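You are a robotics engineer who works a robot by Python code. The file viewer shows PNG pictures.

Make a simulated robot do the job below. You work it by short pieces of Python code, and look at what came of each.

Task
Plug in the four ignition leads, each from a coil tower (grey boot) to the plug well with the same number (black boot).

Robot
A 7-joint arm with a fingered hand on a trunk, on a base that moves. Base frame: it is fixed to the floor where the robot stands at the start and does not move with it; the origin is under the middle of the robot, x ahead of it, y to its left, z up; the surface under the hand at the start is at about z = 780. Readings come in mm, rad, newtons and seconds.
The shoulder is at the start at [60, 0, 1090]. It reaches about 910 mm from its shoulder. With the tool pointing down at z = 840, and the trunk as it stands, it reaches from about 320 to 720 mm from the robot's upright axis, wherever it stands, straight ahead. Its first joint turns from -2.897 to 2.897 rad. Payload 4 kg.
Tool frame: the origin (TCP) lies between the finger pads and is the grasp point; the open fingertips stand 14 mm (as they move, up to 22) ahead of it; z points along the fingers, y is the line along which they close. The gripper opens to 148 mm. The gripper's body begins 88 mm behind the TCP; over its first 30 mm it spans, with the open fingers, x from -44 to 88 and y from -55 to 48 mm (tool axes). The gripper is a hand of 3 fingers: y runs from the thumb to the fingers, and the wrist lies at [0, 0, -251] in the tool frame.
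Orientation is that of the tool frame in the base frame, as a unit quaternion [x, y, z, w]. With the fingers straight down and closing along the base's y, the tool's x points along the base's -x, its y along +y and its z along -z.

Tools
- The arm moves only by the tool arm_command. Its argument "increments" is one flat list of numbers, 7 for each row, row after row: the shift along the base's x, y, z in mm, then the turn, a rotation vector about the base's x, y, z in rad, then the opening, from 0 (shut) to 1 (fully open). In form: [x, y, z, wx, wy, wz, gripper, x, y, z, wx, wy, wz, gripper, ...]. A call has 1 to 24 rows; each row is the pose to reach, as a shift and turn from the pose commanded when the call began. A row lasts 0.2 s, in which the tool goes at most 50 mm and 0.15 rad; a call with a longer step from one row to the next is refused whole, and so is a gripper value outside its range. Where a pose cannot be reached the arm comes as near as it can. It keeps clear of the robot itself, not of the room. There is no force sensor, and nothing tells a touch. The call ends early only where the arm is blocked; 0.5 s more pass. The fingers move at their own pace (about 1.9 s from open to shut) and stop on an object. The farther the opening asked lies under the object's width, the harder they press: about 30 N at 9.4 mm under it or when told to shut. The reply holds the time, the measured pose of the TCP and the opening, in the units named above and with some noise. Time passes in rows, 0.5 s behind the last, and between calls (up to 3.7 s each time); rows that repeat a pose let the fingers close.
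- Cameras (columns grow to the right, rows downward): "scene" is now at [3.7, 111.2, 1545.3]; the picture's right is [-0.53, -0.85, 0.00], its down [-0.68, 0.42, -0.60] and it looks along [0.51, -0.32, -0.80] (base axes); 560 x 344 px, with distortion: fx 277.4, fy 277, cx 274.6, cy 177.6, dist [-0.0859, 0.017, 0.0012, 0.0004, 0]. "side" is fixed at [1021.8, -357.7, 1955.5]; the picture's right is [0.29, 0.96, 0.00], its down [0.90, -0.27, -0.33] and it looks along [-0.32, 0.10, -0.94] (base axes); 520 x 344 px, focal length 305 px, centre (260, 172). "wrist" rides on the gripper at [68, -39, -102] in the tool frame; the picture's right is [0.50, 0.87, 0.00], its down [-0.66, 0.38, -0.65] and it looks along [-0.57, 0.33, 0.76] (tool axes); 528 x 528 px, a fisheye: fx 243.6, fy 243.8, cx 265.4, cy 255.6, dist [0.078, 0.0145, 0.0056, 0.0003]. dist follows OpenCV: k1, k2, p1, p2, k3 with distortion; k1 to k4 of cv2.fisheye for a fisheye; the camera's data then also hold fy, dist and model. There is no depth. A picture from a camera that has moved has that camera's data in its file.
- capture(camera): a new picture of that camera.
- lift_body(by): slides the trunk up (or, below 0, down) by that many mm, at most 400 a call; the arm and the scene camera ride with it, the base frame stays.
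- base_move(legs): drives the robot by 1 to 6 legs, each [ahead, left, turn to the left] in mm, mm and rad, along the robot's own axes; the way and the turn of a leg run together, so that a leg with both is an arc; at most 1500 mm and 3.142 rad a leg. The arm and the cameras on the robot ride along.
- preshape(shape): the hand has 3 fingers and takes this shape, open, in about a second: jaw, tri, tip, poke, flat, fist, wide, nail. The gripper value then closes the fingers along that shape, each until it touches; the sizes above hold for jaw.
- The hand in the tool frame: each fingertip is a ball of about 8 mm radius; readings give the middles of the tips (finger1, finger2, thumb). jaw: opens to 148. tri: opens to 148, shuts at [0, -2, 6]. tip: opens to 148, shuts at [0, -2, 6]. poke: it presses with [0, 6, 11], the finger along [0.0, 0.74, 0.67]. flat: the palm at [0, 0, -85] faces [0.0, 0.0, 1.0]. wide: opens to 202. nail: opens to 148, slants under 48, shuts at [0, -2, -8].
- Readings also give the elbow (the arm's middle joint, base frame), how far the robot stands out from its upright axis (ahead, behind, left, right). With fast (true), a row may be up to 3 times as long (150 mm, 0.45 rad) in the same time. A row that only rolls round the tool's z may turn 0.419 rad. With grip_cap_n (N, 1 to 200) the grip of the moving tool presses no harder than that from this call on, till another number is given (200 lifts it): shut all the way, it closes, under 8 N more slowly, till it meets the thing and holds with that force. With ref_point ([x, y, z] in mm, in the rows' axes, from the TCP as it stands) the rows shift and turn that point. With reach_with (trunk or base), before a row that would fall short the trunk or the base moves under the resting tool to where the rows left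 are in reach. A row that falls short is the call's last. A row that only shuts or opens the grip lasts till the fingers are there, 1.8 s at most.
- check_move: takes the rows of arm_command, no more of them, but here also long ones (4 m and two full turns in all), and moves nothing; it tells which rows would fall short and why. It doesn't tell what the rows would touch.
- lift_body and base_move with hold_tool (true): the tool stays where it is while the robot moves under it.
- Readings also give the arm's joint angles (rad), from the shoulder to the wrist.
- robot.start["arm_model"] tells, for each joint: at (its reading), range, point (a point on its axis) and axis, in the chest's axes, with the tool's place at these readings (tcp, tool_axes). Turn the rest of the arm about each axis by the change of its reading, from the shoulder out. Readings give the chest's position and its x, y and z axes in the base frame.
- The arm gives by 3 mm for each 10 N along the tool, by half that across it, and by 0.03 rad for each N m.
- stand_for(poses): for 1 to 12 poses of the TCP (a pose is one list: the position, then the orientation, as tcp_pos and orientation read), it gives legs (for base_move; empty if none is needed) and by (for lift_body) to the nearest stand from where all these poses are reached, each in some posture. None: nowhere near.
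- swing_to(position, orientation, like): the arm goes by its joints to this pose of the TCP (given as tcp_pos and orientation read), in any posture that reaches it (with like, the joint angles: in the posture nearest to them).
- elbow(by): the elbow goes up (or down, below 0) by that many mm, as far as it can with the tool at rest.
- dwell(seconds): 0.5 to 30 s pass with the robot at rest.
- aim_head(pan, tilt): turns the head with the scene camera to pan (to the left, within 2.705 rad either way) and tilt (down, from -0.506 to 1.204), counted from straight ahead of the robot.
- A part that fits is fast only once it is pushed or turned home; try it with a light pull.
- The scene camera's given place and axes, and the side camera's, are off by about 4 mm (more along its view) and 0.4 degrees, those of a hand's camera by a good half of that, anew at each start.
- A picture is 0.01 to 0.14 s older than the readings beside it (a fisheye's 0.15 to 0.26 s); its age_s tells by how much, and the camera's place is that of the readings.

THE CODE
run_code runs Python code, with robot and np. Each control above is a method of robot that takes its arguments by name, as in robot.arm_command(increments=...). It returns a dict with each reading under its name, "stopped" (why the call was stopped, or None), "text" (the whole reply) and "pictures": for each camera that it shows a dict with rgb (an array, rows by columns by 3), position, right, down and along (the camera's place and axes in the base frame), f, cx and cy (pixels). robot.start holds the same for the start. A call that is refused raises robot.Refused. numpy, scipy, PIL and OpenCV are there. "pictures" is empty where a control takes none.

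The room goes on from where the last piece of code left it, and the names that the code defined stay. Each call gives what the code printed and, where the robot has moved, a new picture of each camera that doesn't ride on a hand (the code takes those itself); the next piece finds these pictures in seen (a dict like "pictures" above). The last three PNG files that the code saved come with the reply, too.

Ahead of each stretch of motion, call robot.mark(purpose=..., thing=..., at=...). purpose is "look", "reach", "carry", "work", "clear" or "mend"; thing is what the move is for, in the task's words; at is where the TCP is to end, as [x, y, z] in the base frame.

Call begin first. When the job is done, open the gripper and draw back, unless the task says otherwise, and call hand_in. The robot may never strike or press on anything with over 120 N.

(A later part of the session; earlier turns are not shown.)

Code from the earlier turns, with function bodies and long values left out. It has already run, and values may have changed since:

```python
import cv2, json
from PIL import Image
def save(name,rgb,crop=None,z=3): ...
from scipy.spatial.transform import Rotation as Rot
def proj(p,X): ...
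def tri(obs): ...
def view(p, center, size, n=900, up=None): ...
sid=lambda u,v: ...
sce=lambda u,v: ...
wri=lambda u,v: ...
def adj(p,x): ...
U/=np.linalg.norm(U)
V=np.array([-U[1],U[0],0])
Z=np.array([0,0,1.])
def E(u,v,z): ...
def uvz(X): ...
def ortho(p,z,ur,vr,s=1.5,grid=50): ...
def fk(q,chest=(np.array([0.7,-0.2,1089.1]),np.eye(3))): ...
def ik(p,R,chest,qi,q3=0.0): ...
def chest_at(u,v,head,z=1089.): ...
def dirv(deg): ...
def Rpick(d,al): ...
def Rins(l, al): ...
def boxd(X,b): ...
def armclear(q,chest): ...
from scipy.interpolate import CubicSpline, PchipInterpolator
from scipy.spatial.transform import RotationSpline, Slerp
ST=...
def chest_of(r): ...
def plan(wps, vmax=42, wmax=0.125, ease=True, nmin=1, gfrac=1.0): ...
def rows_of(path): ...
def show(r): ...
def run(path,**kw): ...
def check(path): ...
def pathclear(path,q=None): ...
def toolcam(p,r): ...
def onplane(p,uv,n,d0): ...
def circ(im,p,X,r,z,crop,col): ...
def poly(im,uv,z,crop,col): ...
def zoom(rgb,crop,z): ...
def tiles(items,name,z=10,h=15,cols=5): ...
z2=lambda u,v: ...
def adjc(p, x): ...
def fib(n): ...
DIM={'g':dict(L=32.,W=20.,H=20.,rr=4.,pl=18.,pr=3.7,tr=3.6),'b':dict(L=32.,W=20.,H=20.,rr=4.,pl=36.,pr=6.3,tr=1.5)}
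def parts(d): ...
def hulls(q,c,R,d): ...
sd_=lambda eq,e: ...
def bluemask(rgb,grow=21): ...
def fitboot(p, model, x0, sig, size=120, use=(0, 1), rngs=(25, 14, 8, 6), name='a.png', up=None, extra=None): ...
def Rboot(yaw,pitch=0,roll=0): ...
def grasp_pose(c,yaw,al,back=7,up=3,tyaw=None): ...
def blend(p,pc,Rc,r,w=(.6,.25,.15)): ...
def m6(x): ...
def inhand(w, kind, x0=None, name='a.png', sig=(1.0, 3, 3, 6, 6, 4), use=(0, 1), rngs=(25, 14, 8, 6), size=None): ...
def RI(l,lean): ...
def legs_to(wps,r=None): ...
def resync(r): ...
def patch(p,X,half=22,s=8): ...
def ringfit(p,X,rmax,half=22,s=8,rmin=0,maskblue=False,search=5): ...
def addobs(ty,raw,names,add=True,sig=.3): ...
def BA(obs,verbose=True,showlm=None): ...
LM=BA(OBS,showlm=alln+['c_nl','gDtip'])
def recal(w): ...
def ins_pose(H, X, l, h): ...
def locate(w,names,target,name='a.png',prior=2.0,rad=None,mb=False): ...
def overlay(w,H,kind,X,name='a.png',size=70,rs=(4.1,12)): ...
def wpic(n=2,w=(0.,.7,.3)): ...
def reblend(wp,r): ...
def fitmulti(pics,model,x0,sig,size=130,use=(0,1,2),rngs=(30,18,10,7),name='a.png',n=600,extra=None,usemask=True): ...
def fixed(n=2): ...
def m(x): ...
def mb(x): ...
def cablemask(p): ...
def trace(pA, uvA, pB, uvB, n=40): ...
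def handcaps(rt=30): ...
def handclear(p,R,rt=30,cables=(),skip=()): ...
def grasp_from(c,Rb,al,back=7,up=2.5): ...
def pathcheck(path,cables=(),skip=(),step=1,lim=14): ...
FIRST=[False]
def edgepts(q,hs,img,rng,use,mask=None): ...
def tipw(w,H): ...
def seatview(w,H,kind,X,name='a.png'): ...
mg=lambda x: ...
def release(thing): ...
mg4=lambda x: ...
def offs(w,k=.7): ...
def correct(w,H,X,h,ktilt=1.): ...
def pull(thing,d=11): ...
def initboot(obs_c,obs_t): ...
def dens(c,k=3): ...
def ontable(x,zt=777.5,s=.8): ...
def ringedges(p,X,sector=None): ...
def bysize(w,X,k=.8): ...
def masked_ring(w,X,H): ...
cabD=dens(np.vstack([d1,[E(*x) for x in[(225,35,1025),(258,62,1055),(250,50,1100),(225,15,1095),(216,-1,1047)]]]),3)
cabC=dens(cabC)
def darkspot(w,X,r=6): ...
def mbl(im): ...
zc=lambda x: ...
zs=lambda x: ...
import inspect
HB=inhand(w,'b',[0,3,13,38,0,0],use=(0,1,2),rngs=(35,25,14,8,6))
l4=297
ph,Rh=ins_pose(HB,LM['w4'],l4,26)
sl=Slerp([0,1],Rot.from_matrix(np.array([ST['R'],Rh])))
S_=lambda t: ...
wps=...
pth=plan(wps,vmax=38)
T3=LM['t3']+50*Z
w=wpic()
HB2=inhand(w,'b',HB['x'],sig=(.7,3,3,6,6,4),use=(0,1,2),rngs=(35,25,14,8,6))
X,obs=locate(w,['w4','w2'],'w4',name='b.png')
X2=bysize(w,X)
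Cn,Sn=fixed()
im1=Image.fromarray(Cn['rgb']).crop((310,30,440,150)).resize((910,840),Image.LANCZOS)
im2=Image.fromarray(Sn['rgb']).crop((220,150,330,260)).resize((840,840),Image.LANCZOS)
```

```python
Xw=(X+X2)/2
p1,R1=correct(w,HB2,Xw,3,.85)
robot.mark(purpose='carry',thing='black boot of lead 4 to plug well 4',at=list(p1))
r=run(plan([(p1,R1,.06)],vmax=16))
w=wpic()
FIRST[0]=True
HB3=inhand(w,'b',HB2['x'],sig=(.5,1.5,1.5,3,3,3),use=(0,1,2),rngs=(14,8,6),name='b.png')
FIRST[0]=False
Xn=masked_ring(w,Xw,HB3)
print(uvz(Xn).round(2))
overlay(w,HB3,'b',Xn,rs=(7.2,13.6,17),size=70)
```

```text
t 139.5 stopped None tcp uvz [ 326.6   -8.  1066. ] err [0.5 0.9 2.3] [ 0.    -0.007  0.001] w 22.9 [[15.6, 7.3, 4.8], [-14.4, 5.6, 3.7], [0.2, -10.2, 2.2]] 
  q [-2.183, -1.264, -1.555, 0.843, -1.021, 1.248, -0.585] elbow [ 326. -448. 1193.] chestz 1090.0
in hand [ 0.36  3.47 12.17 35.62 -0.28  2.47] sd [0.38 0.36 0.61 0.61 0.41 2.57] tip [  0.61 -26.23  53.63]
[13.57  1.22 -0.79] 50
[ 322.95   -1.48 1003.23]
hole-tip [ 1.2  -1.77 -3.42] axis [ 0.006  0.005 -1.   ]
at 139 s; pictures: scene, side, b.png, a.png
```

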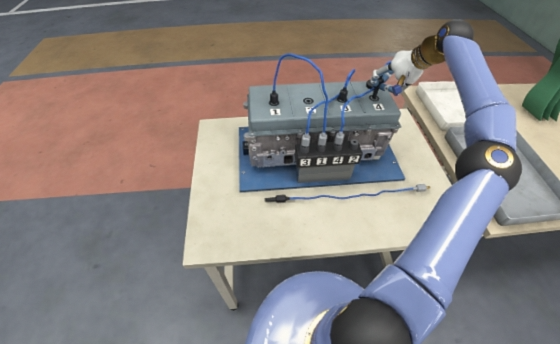

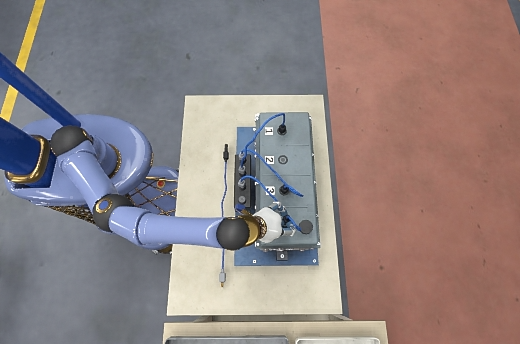

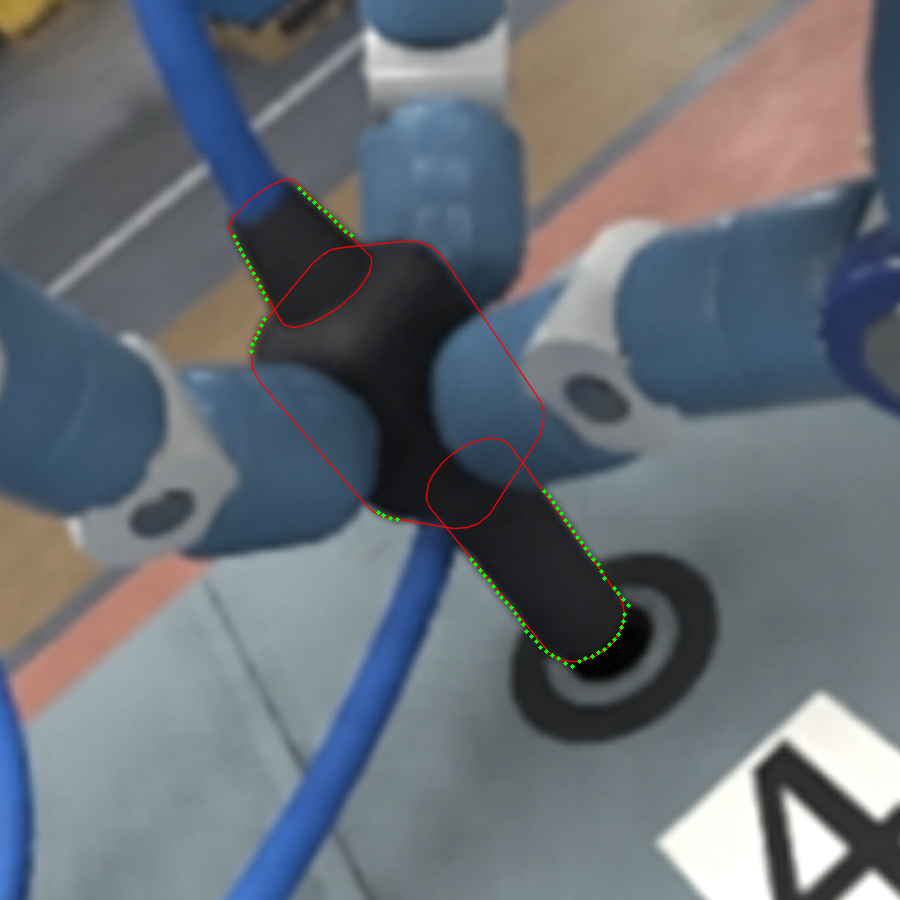

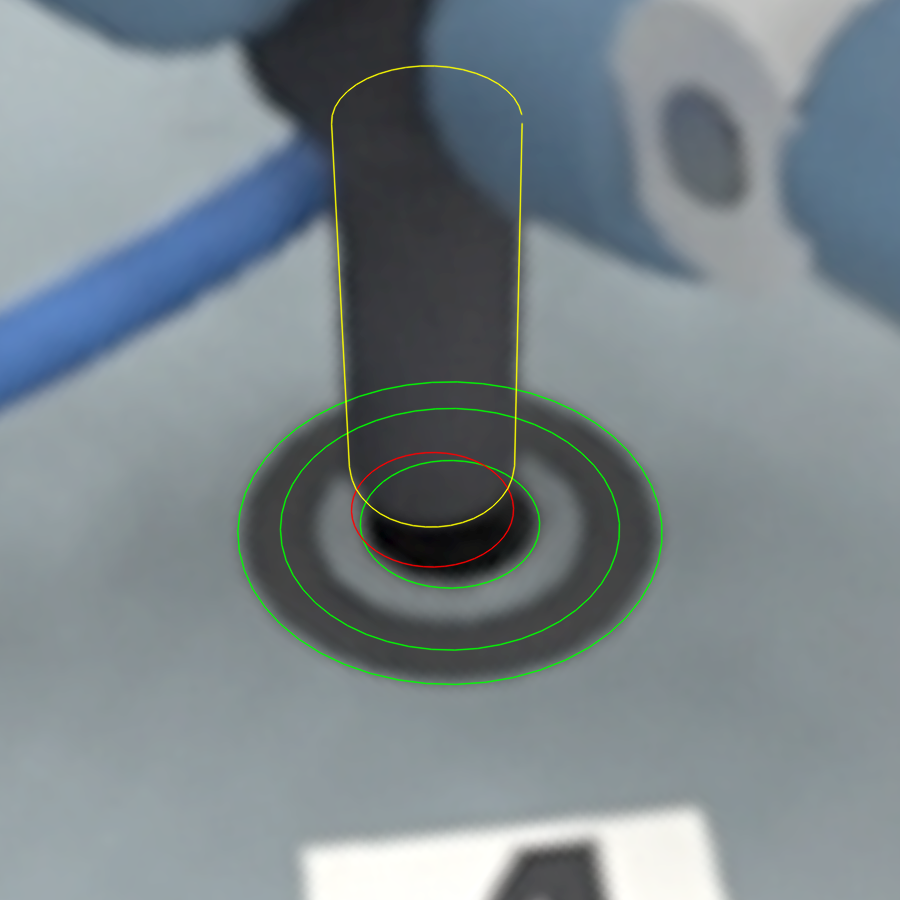

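```python
Xs=Xn+0.25*V-0.3*Z
p2=ST['p']+1.25*U-1.5*V-1.2*Z
p3=p2-11*Z
robot.mark(purpose='work',thing='black boot of lead 4 into plug well 4',at=list(p2-45*Z))
r=run([(p2,ST['R'],.06),(p2-4*Z,ST['R'],.06),(p3,ST['R'],.06)])
w=wpic()
HB4=inhand(w,'b',HB3['x'],sig=(.5,1.5,1.5,3,3,3),use=(0,2),rngs=(14,8,6),name='b.png')
Xn2=masked_ring(w,Xn,HB3);print(uvz(Xn2).round(2))
overlay(w,HB3,'b',Xn2,rs=(7.2,13.6,17),size=70)
```

```text
t 140.5 stopped None tcp uvz [ 327.9   -9.2 1053.8] err [0.6 1.1 2.3] [ 0.004 -0.002 -0.   ] w 22.6 [[15.6, 7.3, 4.8], [-14.4, 5.6, 3.7], [0.2, -10.2, 2.2]] 
  q [-2.166, -1.279, -1.56, 0.874, -1.026, 1.225, -0.581] elbow [ 328. -454. 1188.] chestz 1090.1
in hand [ 0.26  3.45 12.08 35.46 -0.35  2.97] sd [0.39 0.45 0.8  2.41 1.31 2.84] tip [  0.57 -26.14  53.62]
[13.34 -0.69 -1.22] 50
[ 322.25   -2.7  1003.23]
hole-tip [-1.04 -1.77  8.44] axis [ 0.001  0.007 -1.   ]
at 141 s; pictures: scene, side, b.png, a.png
```

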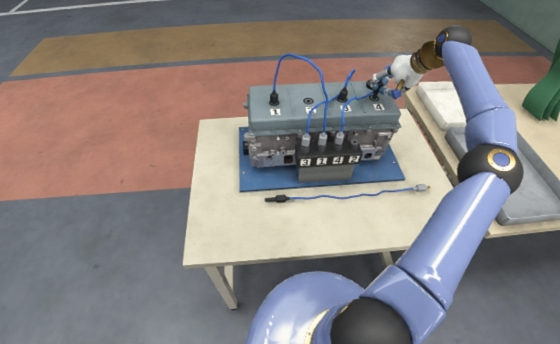

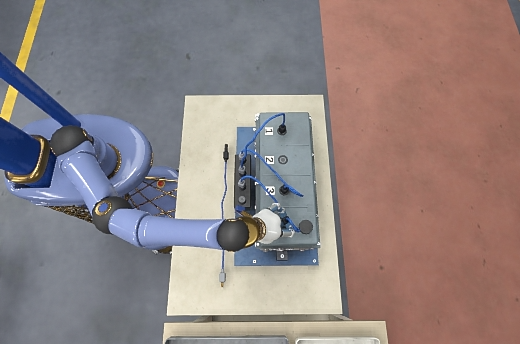

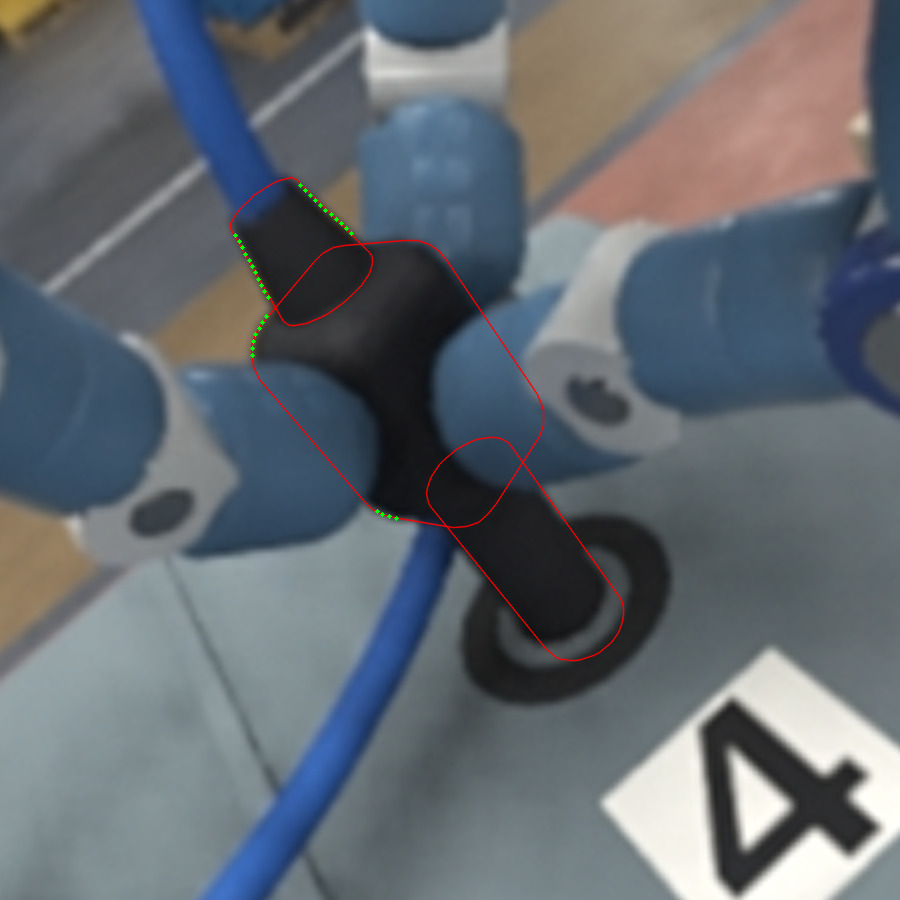

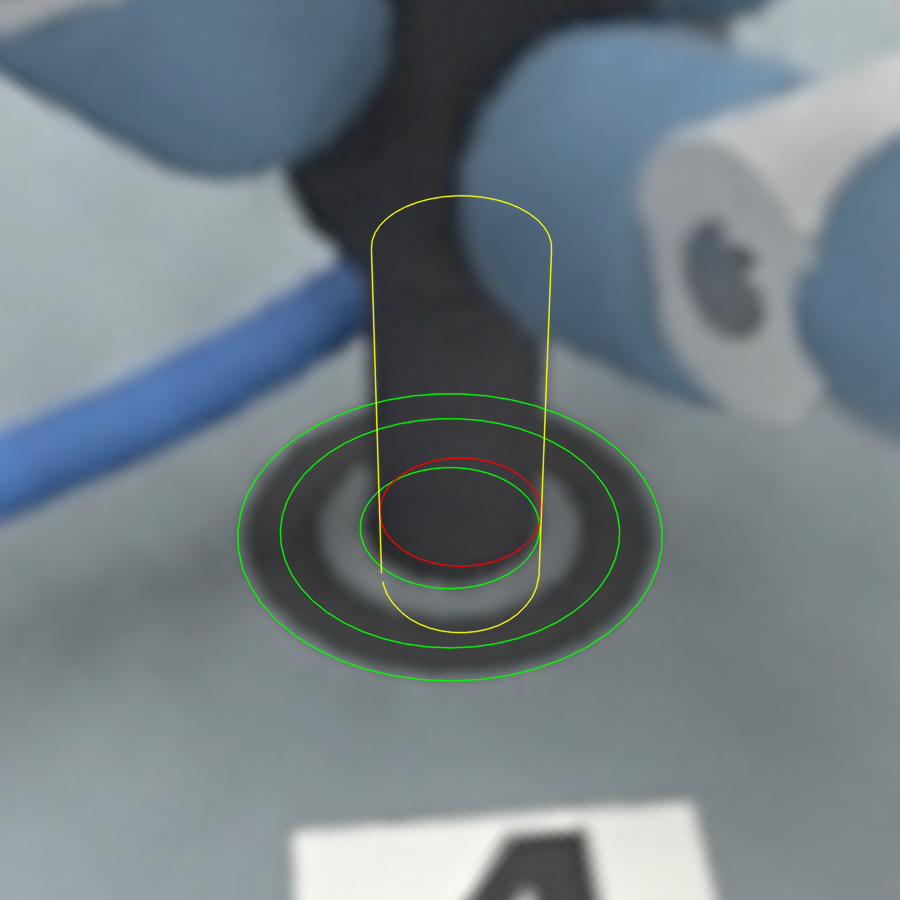

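```python
Cn,Sn=fixed(3)
cb=w['t']+w['R']@HB3['c'];print(uvz(cb))
ims=[]
for p_,up in((Cn,None),(Sn,V),(w,None)):
    q=view(p_,cb,200,620,up=up);im=(255*(q['rgb']/255.)**.7).astype(np.uint8)
    for v_,_ in hulls(q,cb,w['R']@HB3['R'],DIM['b']):poly(im,np.vstack([v_,v_[:1]]),1,(0,0),(255,255,0))
    ims.append(im)
Image.fromarray(np.hstack(ims)).save('a.png')
```

```text
[ 323.22899666   -1.28256117 1045.79034674]
at 141 s; pictures: a.png
```

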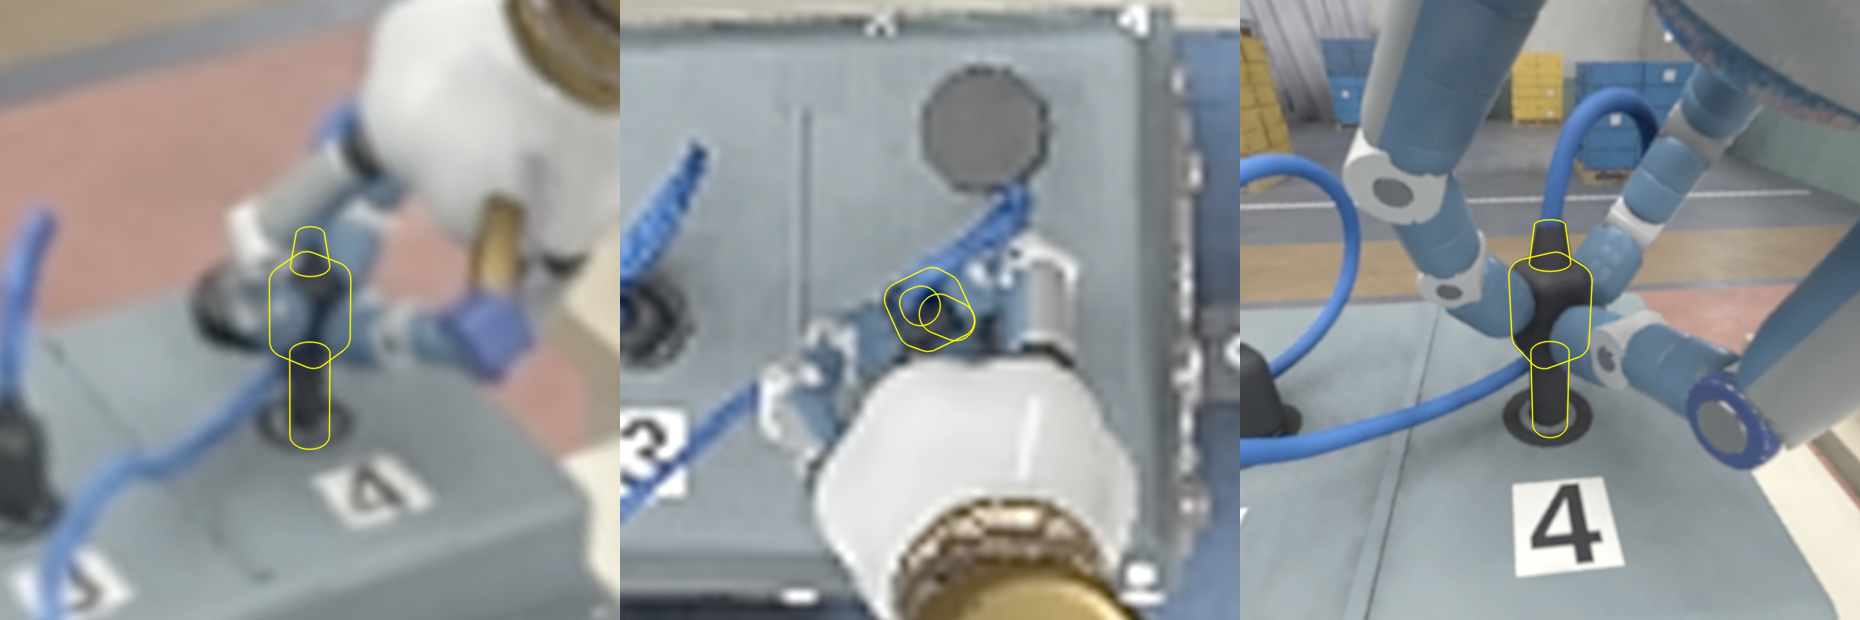

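```python
qs=[view(p_,cb,200,620,up=up) for p_,up in((Cn,None),(Sn,V),(w,None))]
sc=[(50,560),(75,515),(110,475),(150,466),(200,440),(240,410),(280,378)]
wr=[(0,452),(60,446),(120,432),(180,414),(230,392),(280,365)]
sd_pts=[(0,520),(40,478),(90,432),(135,395)]
def dn(uv,m):
    uv=np.array(uv,float);s=np.r_[0,np.cumsum(np.linalg.norm(np.diff(uv,axis=0),axis=1))];return PchipInterpolator(s,uv)(np.linspace(0,s[-1],m))
print(uvz(w['position']).round(0))
for a in dn(wr,10):
    best=min((tri([(qs[2],a),(qs[0],b)])[1][0],i) for i,b in enumerate(dn(sc,120)))
    X_,e=tri([(qs[2],a),(qs[0],dn(sc,120)[best[1]])]);print(a.round(0),uvz(X_).round(1),e,best[1],proj(qs[1],X_).round(0), np.linalg.norm((X_-Xn)[:2]).round(1))
for a in dn(sd_pts,5):
    best=min((tri([(qs[1],a),(qs[2],b)])[1][0],i) for i,b in enumerate(dn(wr,120)))
    X_,e=tri([(qs[1],a),(qs[2],dn(wr,120)[best[1]])]);print('side',a.round(0),uvz(X_).round(1),e,best[1])
```

```text
[ 310. -124. 1115.]
[  0. 452.] [ 231.7  -25.7 1017.9] [0.1, 0.1] 28 [ 57. 393.] 94.4
[ 33. 449.] [ 234.4  -16.8 1009.5] [0.0, 0.0] 26 [ 71. 368.] 89.8
[ 65. 445.] [237.8  -6.1 999.9] [0.0, 0.0] 24 [ 88. 339.] 85.2
[ 97. 438.] [242.9   5.7 990.7] [0.0, 0.0] 24 [109. 307.] 80.4
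[129. 430.] [249.3  19.6 980.8] [0.1, 0.1] 25 [134. 269.] 76.6
[161. 420.] [257.5  36.1 969.6] [0.1, 0.1] 27 [165. 226.] 75.5
[192. 409.] [273.6  30.6 979.9] [0.0, 0.0] 51 [203. 237.] 58.8
[222. 396.] [ 292.4   -2.9 1014. ] [0.1, 0.1] 93 [236. 324.] 30.6
[251. 381.] [ 303.    -3.8 1020.4] [0.0, 0.0] 108 [263. 325.] 20.1
[280. 365.] [ 313.1    0.6 1022.3] [0.7, 0.7] 119 [292. 310.] 10.1
side [  0. 520.] [ 238.1  -60.9 1049.3] [17.8, 17.8] 0
side [ 32. 486.] [ 240.1  -52.8 1042.3] [10.9, 10.9] 0
side [ 65. 455.] [ 243.   -45.5 1036.6] [3.7, 3.7] 0
side [ 99. 424.] [ 249.5  -36.8 1029.1] [0.1, 0.1] 15
side [135. 395.] [ 259.9  -26.9 1021.9] [0.1, 0.1] 40
at 141 s; pictures: none, as the robot has not moved
```

```python
hyp=np.array([E(*a) for a in [(249.5,-36.8,1029),(260,-27,1022),(273.9,-13.9,1015),(291.4,3.5,1009),(302,14,1006.5),(313.7,23,1005.5)]])
hyp2=np.array([E(*a) for a in [(260,-27,1022),(277,-20,1020),(292.4,-8,1019),(303,-3.8,1020.4),(313.1,0.6,1022.3)]])
Cn,Sn=fixed(5)
ims=[]
for p_,up in((Cn,None),(Sn,V)):
    q=view(p_,cb,160,900,up=up);im=(255*(q['rgb']/255.)**.7).astype(np.uint8)
    for a in proj(q,hyp):cv2.circle(im,tuple(int(b) for b in a),4,(255,255,0),-1)
    for a in proj(q,hyp2):cv2.circle(im,tuple(int(b) for b in a),4,(255,0,0),-1)
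    ims.append(im)
Image.fromarray(np.hstack(ims)).save('a.png')
```

```text
at 141 s; pictures: a.png
```

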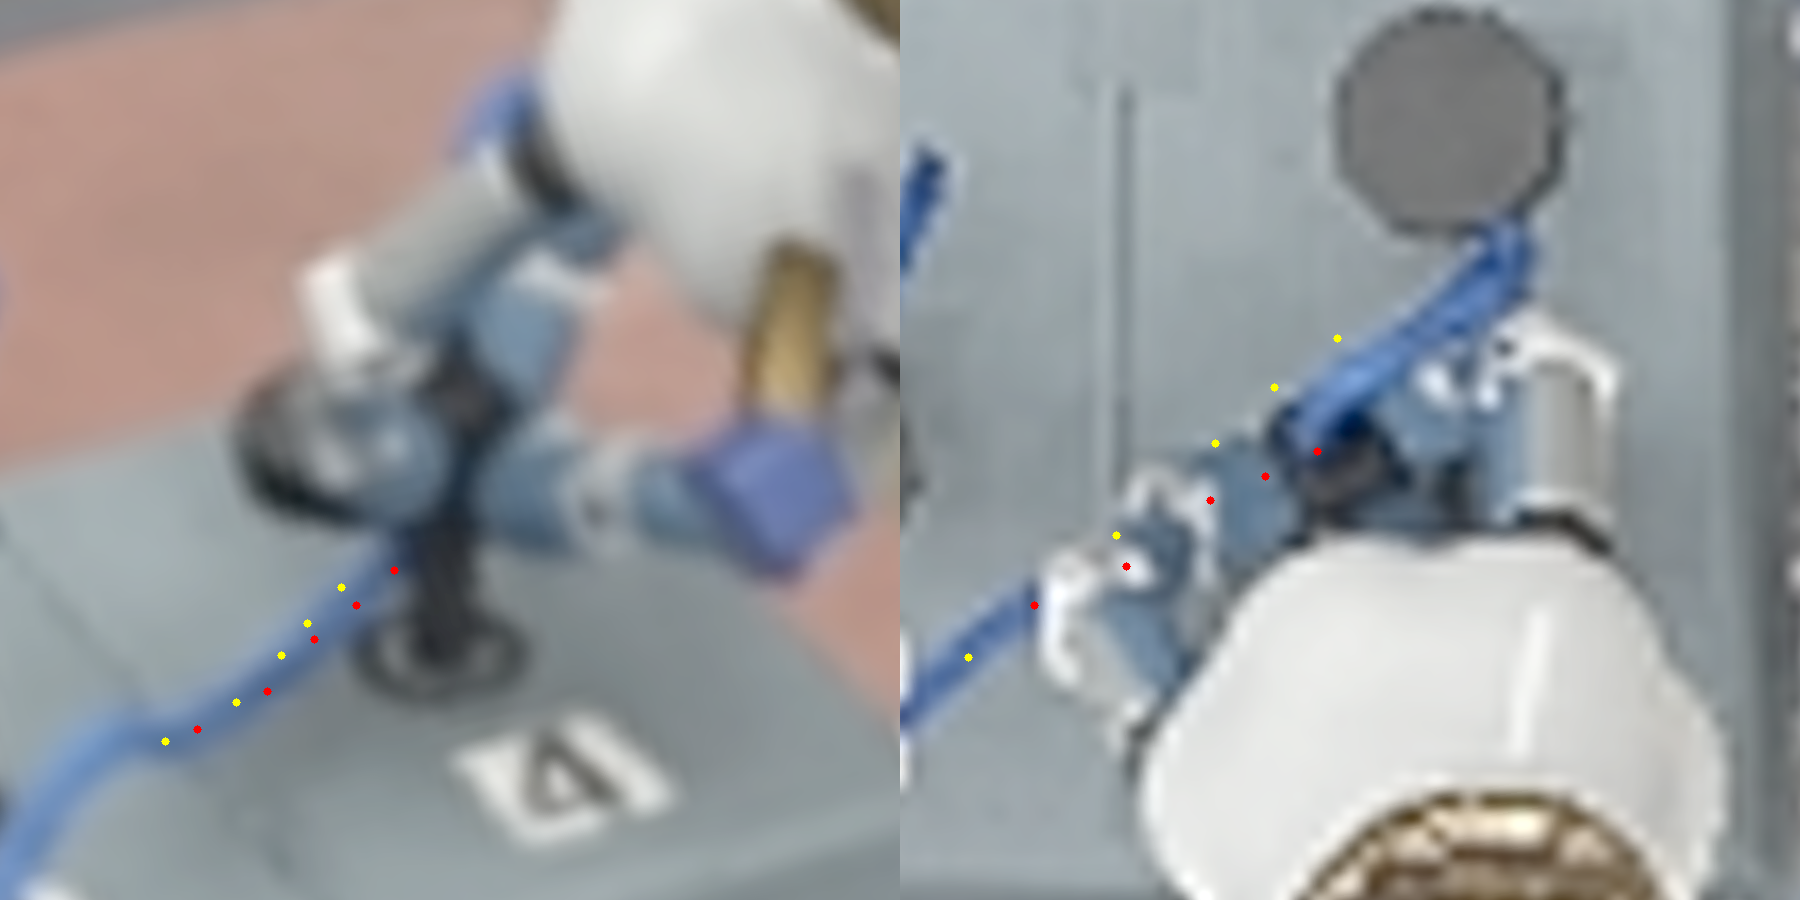

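```python
p4=ST['p']-0.6*U
robot.mark(purpose='work',thing='black boot of lead 4 into plug well 4',at=list(p4-26*Z))
r=run([(p4-k*Z,ST['R'],.06) for k in (8,15,20,23,25.5)])
w=wpic()
HB4=inhand(w,'b',HB3['x'],sig=(.5,1.5,1.5,3,3,3),use=(0,2),rngs=(14,8,6),name='b.png')
Xs=E(322.5,-0.8,1001.3)
seatview(w,HB3,'b',Xs)
Cn,Sn=fixed(4)
ims=[]
for p_,up in((Cn,None),(Sn,V)):
    q=view(p_,Xs+25*Z,160,900,up=up);ims.append((255*(q['rgb']/255.)**.7).astype(np.uint8))
Image.fromarray(np.hstack(ims)).save('c.png')
```

```text
t 141.9 stopped None tcp uvz [ 327.9   -9.6 1032.8] err [1.2 0.8 6.8] [ 0.007 -0.006 -0.001] w 22.8 [[16.0, 9.0, 4.2], [-14.5, 7.9, 3.6], [-0.6, -7.1, 1.2]] 
  q [-2.142, -1.288, -1.606, 0.93, -1.0, 1.164, -0.579] elbow [ 339. -461. 1182.] chestz 1089.8
in hand [ 0.31  5.41 11.27 36.03  0.4   3.03] sd [0.4  0.46 0.78 2.47 1.38 2.84] tip [ -0.05 -24.59  52.51]
front face - seat [ 0.68 -0.66  7.33]
at 142 s; pictures: scene, side, b.png, a.png, c.png
```

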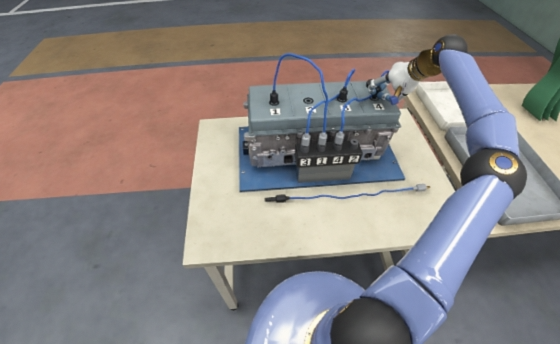

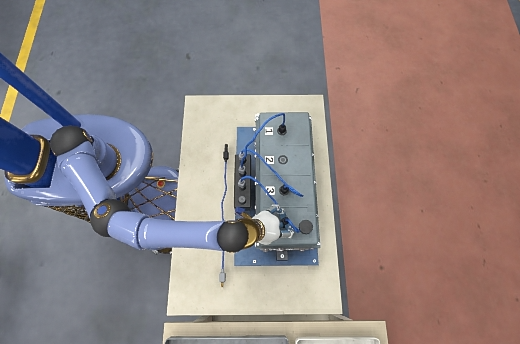

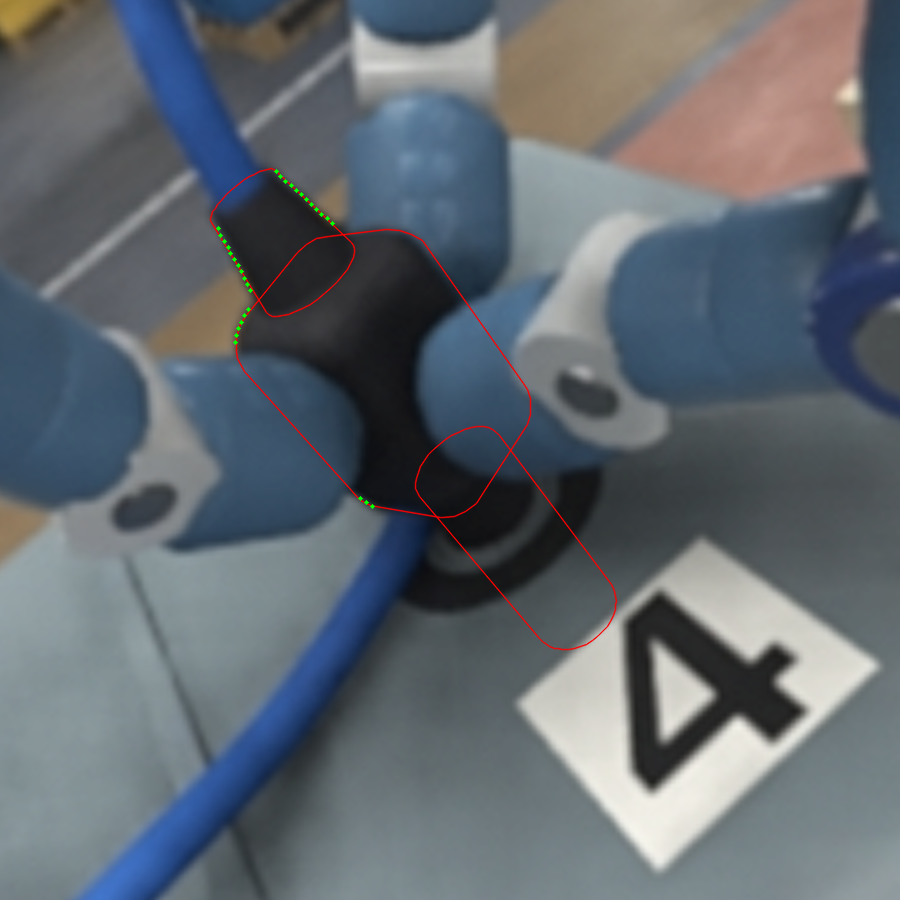

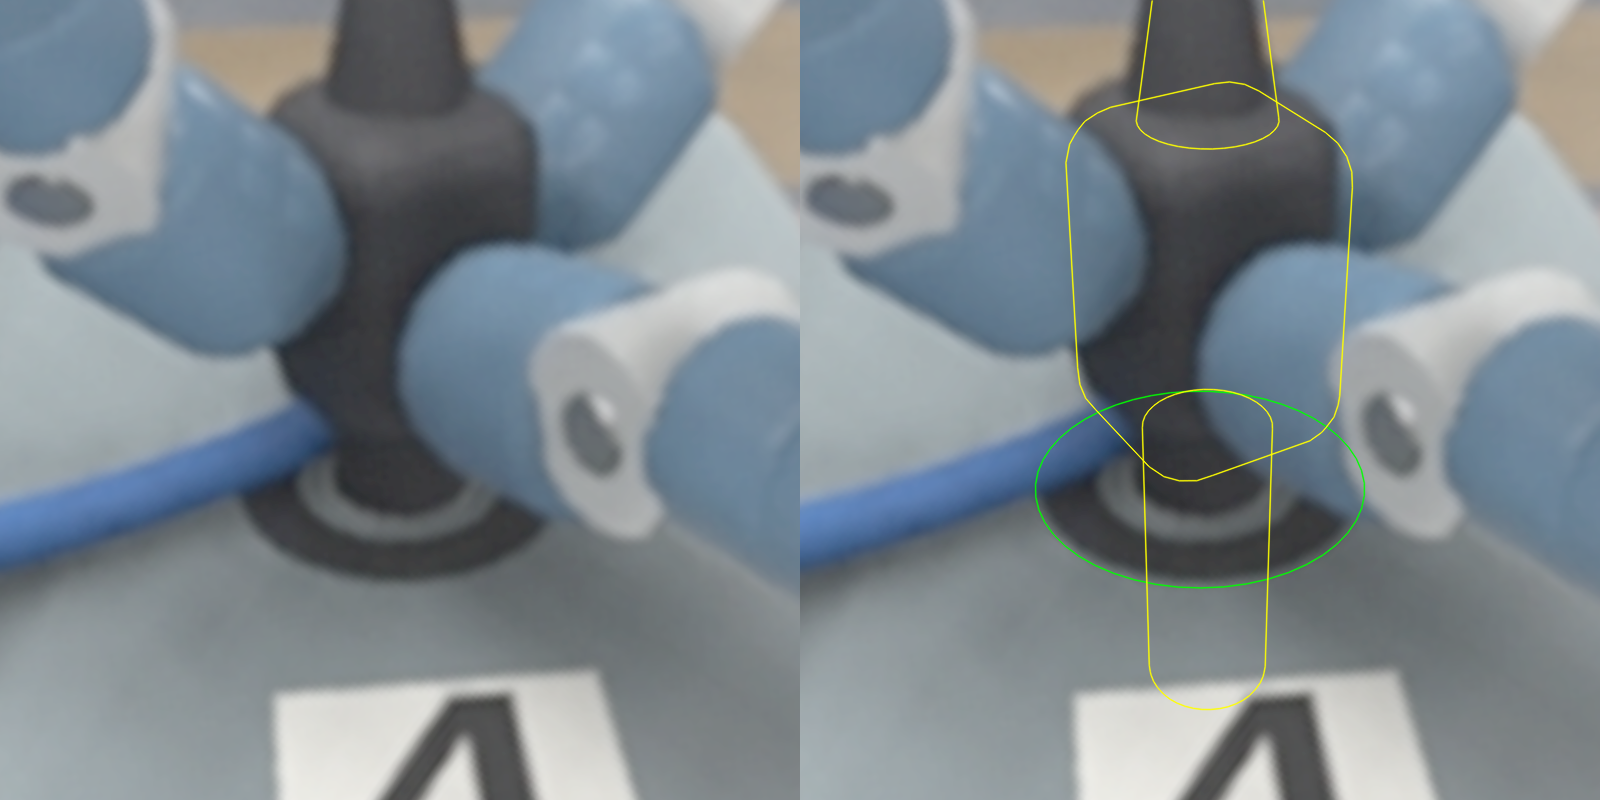

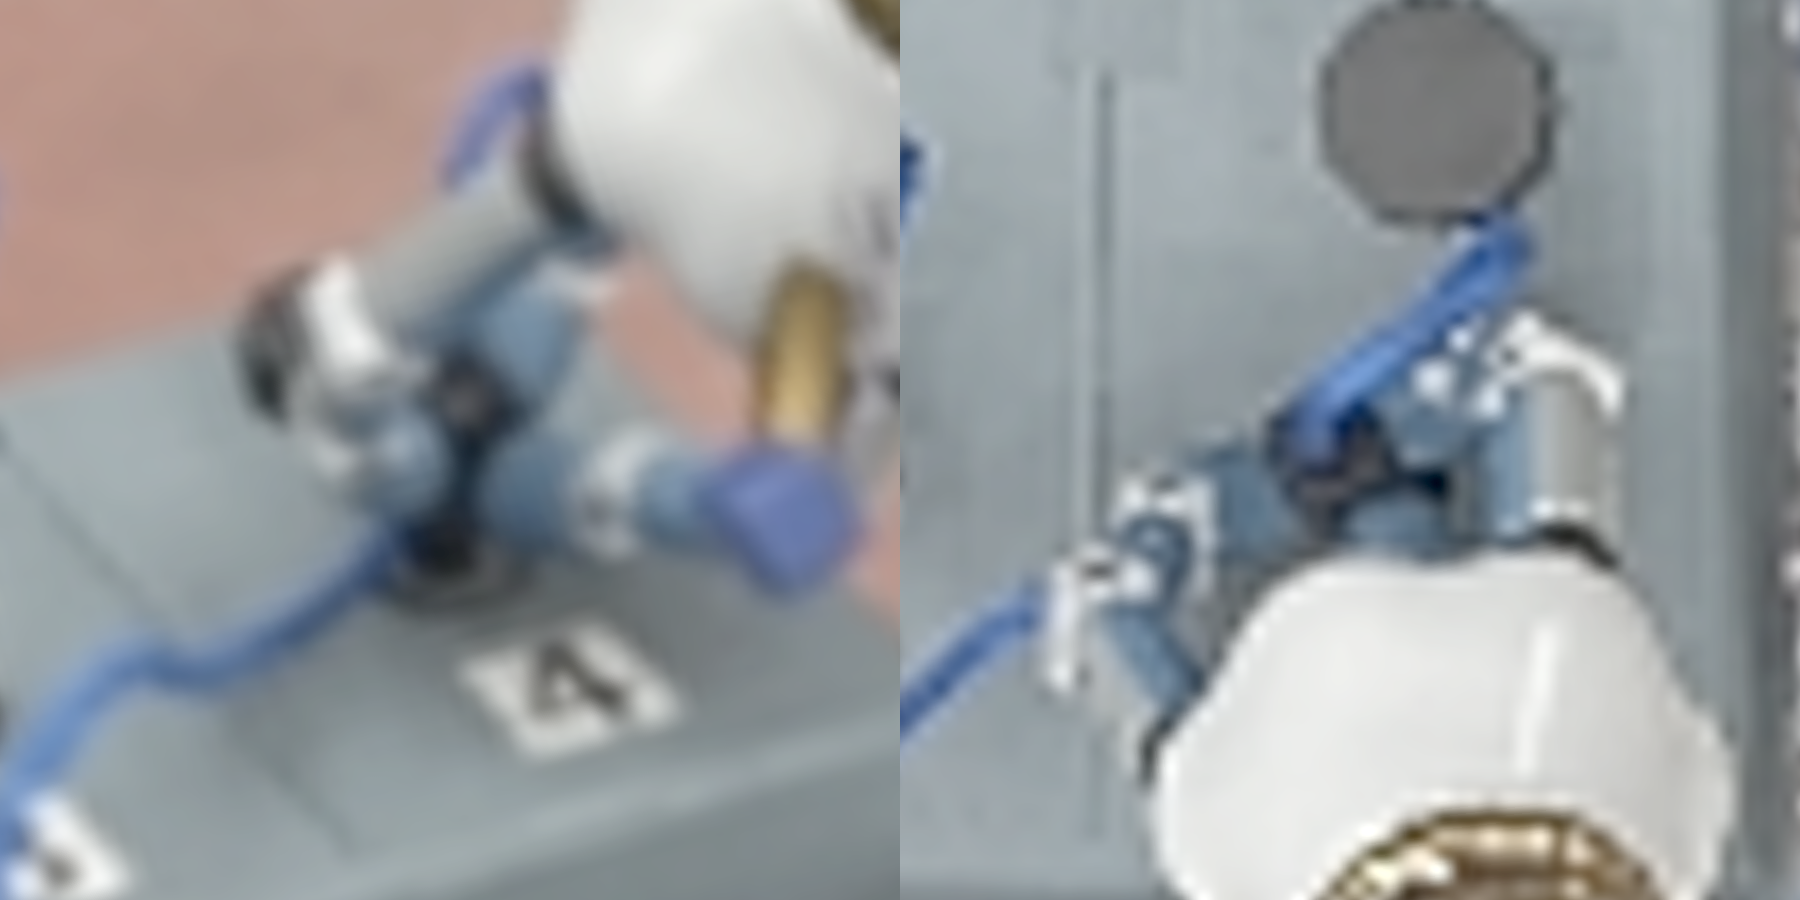

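```python
print(r['text'][:900])
axp=np.r_[Xs[:2],0]
def turned(p,R,deg):
    dR=Rot.from_rotvec(np.radians(deg)*Z).as_matrix();return axp+dR@(p-axp),dR@R
for dg in (10,13,16,19,22):
    p_,R_=turned(ST['p']+20*Z,ST['R'],dg)
    print(dg,uvz(p_-251*R_[:,2]).round(0),robot.check_move(increments=rows_of([(ST['p']+20*Z,ST['R'],.06),(p_,R_,.06),(p_-30*Z,R_,.06)]))['text'][:400])
```

```text
clock: 141.9
tcp_pos: [891.4, -241.9, 1032.8]
orientation: [-0.088, 0.947, 0.309, -0.022]
width: 22.8
shape: jaw
fingertips: [[16.0, 9.0, 4.2], [-14.5, 7.9, 3.6], [-0.6, -7.1, 1.2]]
joint angles: [-2.142, -1.288, -1.606, 0.93, -1.0, 1.164, -0.579]
elbow: [773.4, -677.5, 1181.6]
joints allow a turn about the tool's z of: [4.014, -2.443]
trunk travel left (down, up): [-525.0, 65.0]
robot x, y, heading: [455.2, -858.2, 1.279]
stands out: [748.0, 325.0, 328.0, 358.0]
chest position: [453.4, -856.9, 1089.8]
chest axes: [[0.288, 0.9576, 0.001], [-0.9576, 0.288, -0.0002], [-0.0005, -0.0009, 1.0]]
head pan, tilt: [-0.08, 0.918]
10 [ 416. -127. 1250.] every row is in reach
fingertips at the last pose, as now bent (base frame): [[874.0, -237.0, 1020.0], [904.0, -227.0, 1019.0], [895.0, -246.0, 1012.0]]
13 [ 422. -122. 1250.] every row is in reach
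fingertips at the last pose, as now bent (base frame): [[875.0, -238.0, 1020.0], [904.0, -227.0, 1019.0], [896.0, -246.0, 1012.0]]
16 [ 428. -117. 1250.] every row is in reach
fingertips at the last pose, as now bent (base frame): [[875.0, -239.0, 1020.0], [903.0, -226.0, 1019.0], [896.0, -246.0, 1012.0]]
19 [ 434. -111. 1250.] would fall short: row 2 (row 2: the arm is stretched; short by 3.0 mm and 0.052 rad; the last pose is in reach with the trunk moved by 50.0 mm; with reach_with the robot looks for a place from which the rows are in reach)
fingertips at the last pose, as now bent (base frame): [[876.0, -240.0, 1020.0], [903.0, -225.0, 1019.0], [897.0, -245.0, 1012.0]]
22 [ 440. -105. 1250.] would fall short: row 2, 3 (row 2: the arm is stretched; short by 1.0 mm and 0.122 rad; no clear posture reaches the last pose from here; it does with the base 100.0 mm ahead and 0.0 to the left; it does with the tool turned by [0.122, -0.175, -0.157] rad about the base axes; with reach_with the robot looks for a place from which the rows are in reach)
fingertips at the last pose, as now bent (bas
at 142 s; pictures: scene, side
```

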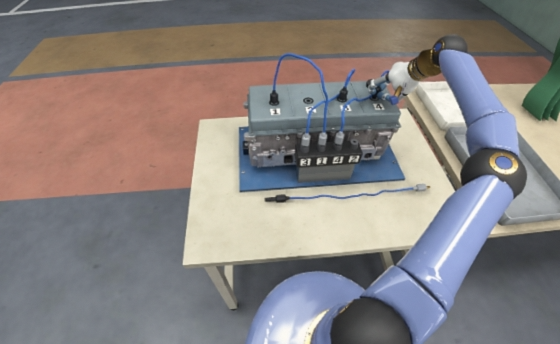

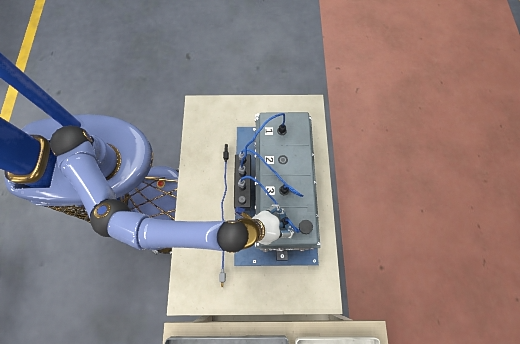

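```python
ax_=ST['p']+ST['R']@(HB3['c']+35*HB3['R'][:,0]);axp=np.r_[ax_[:2],0];print(uvz(ax_).round(1))
pu=ST['p']+17*Z;R0_=ST['R'].copy();pdown=ST['p'].copy()
pth=[(ST['p']+8*Z,R0_,.06),(pu,R0_,.06)]+[(*turned(pu,R0_,d_),.06) for d_ in (3.5,8,12,15)]
robot.mark(purpose='mend',thing='lead 4 caught under its black boot',at=list(pth[-1][0]))
r=run(pth)
w=wpic()
HB4=inhand(w,'b',HB3['x'],sig=(.5,1.5,1.5,3,3,3),use=(0,2),rngs=(14,8,6),name='b.png')
seatview(w,HB4,'b',Xs)
Cn,Sn=fixed(4)
ims=[]
for p_,up in((Cn,None),(Sn,V)):
    q=view(p_,Xs+25*Z,160,900,up=up);ims.append((255*(q['rgb']/255.)**.7).astype(np.uint8))
Image.fromarray(np.hstack(ims)).save('c.png')
```

```text
[321.9  -1.5 983.2]
t 143.6 stopped None tcp uvz [ 330.8   -8.  1044.2] err [2.  0.8 1.2] [ 0.001  0.002 -0.003] w 22.3 [[15.9, 7.2, 4.3], [-15.0, 6.2, 4.1], [-0.2, -10.5, 1.6]] 
  q [-2.438, -1.328, -1.562, 0.288, -0.946, 1.52, -1.089] elbow [ 270. -391. 1173.] chestz 1089.3
in hand [ 0.26  3.79 12.26 35.23 -0.17  3.04] sd [0.41 0.45 0.77 2.59 1.49 2.86] tip [  0.41 -25.63  53.92]
front face - seat [ 0.69 -0.47 18.76]
at 144 s; pictures: scene, side, b.png, a.png, c.png
```

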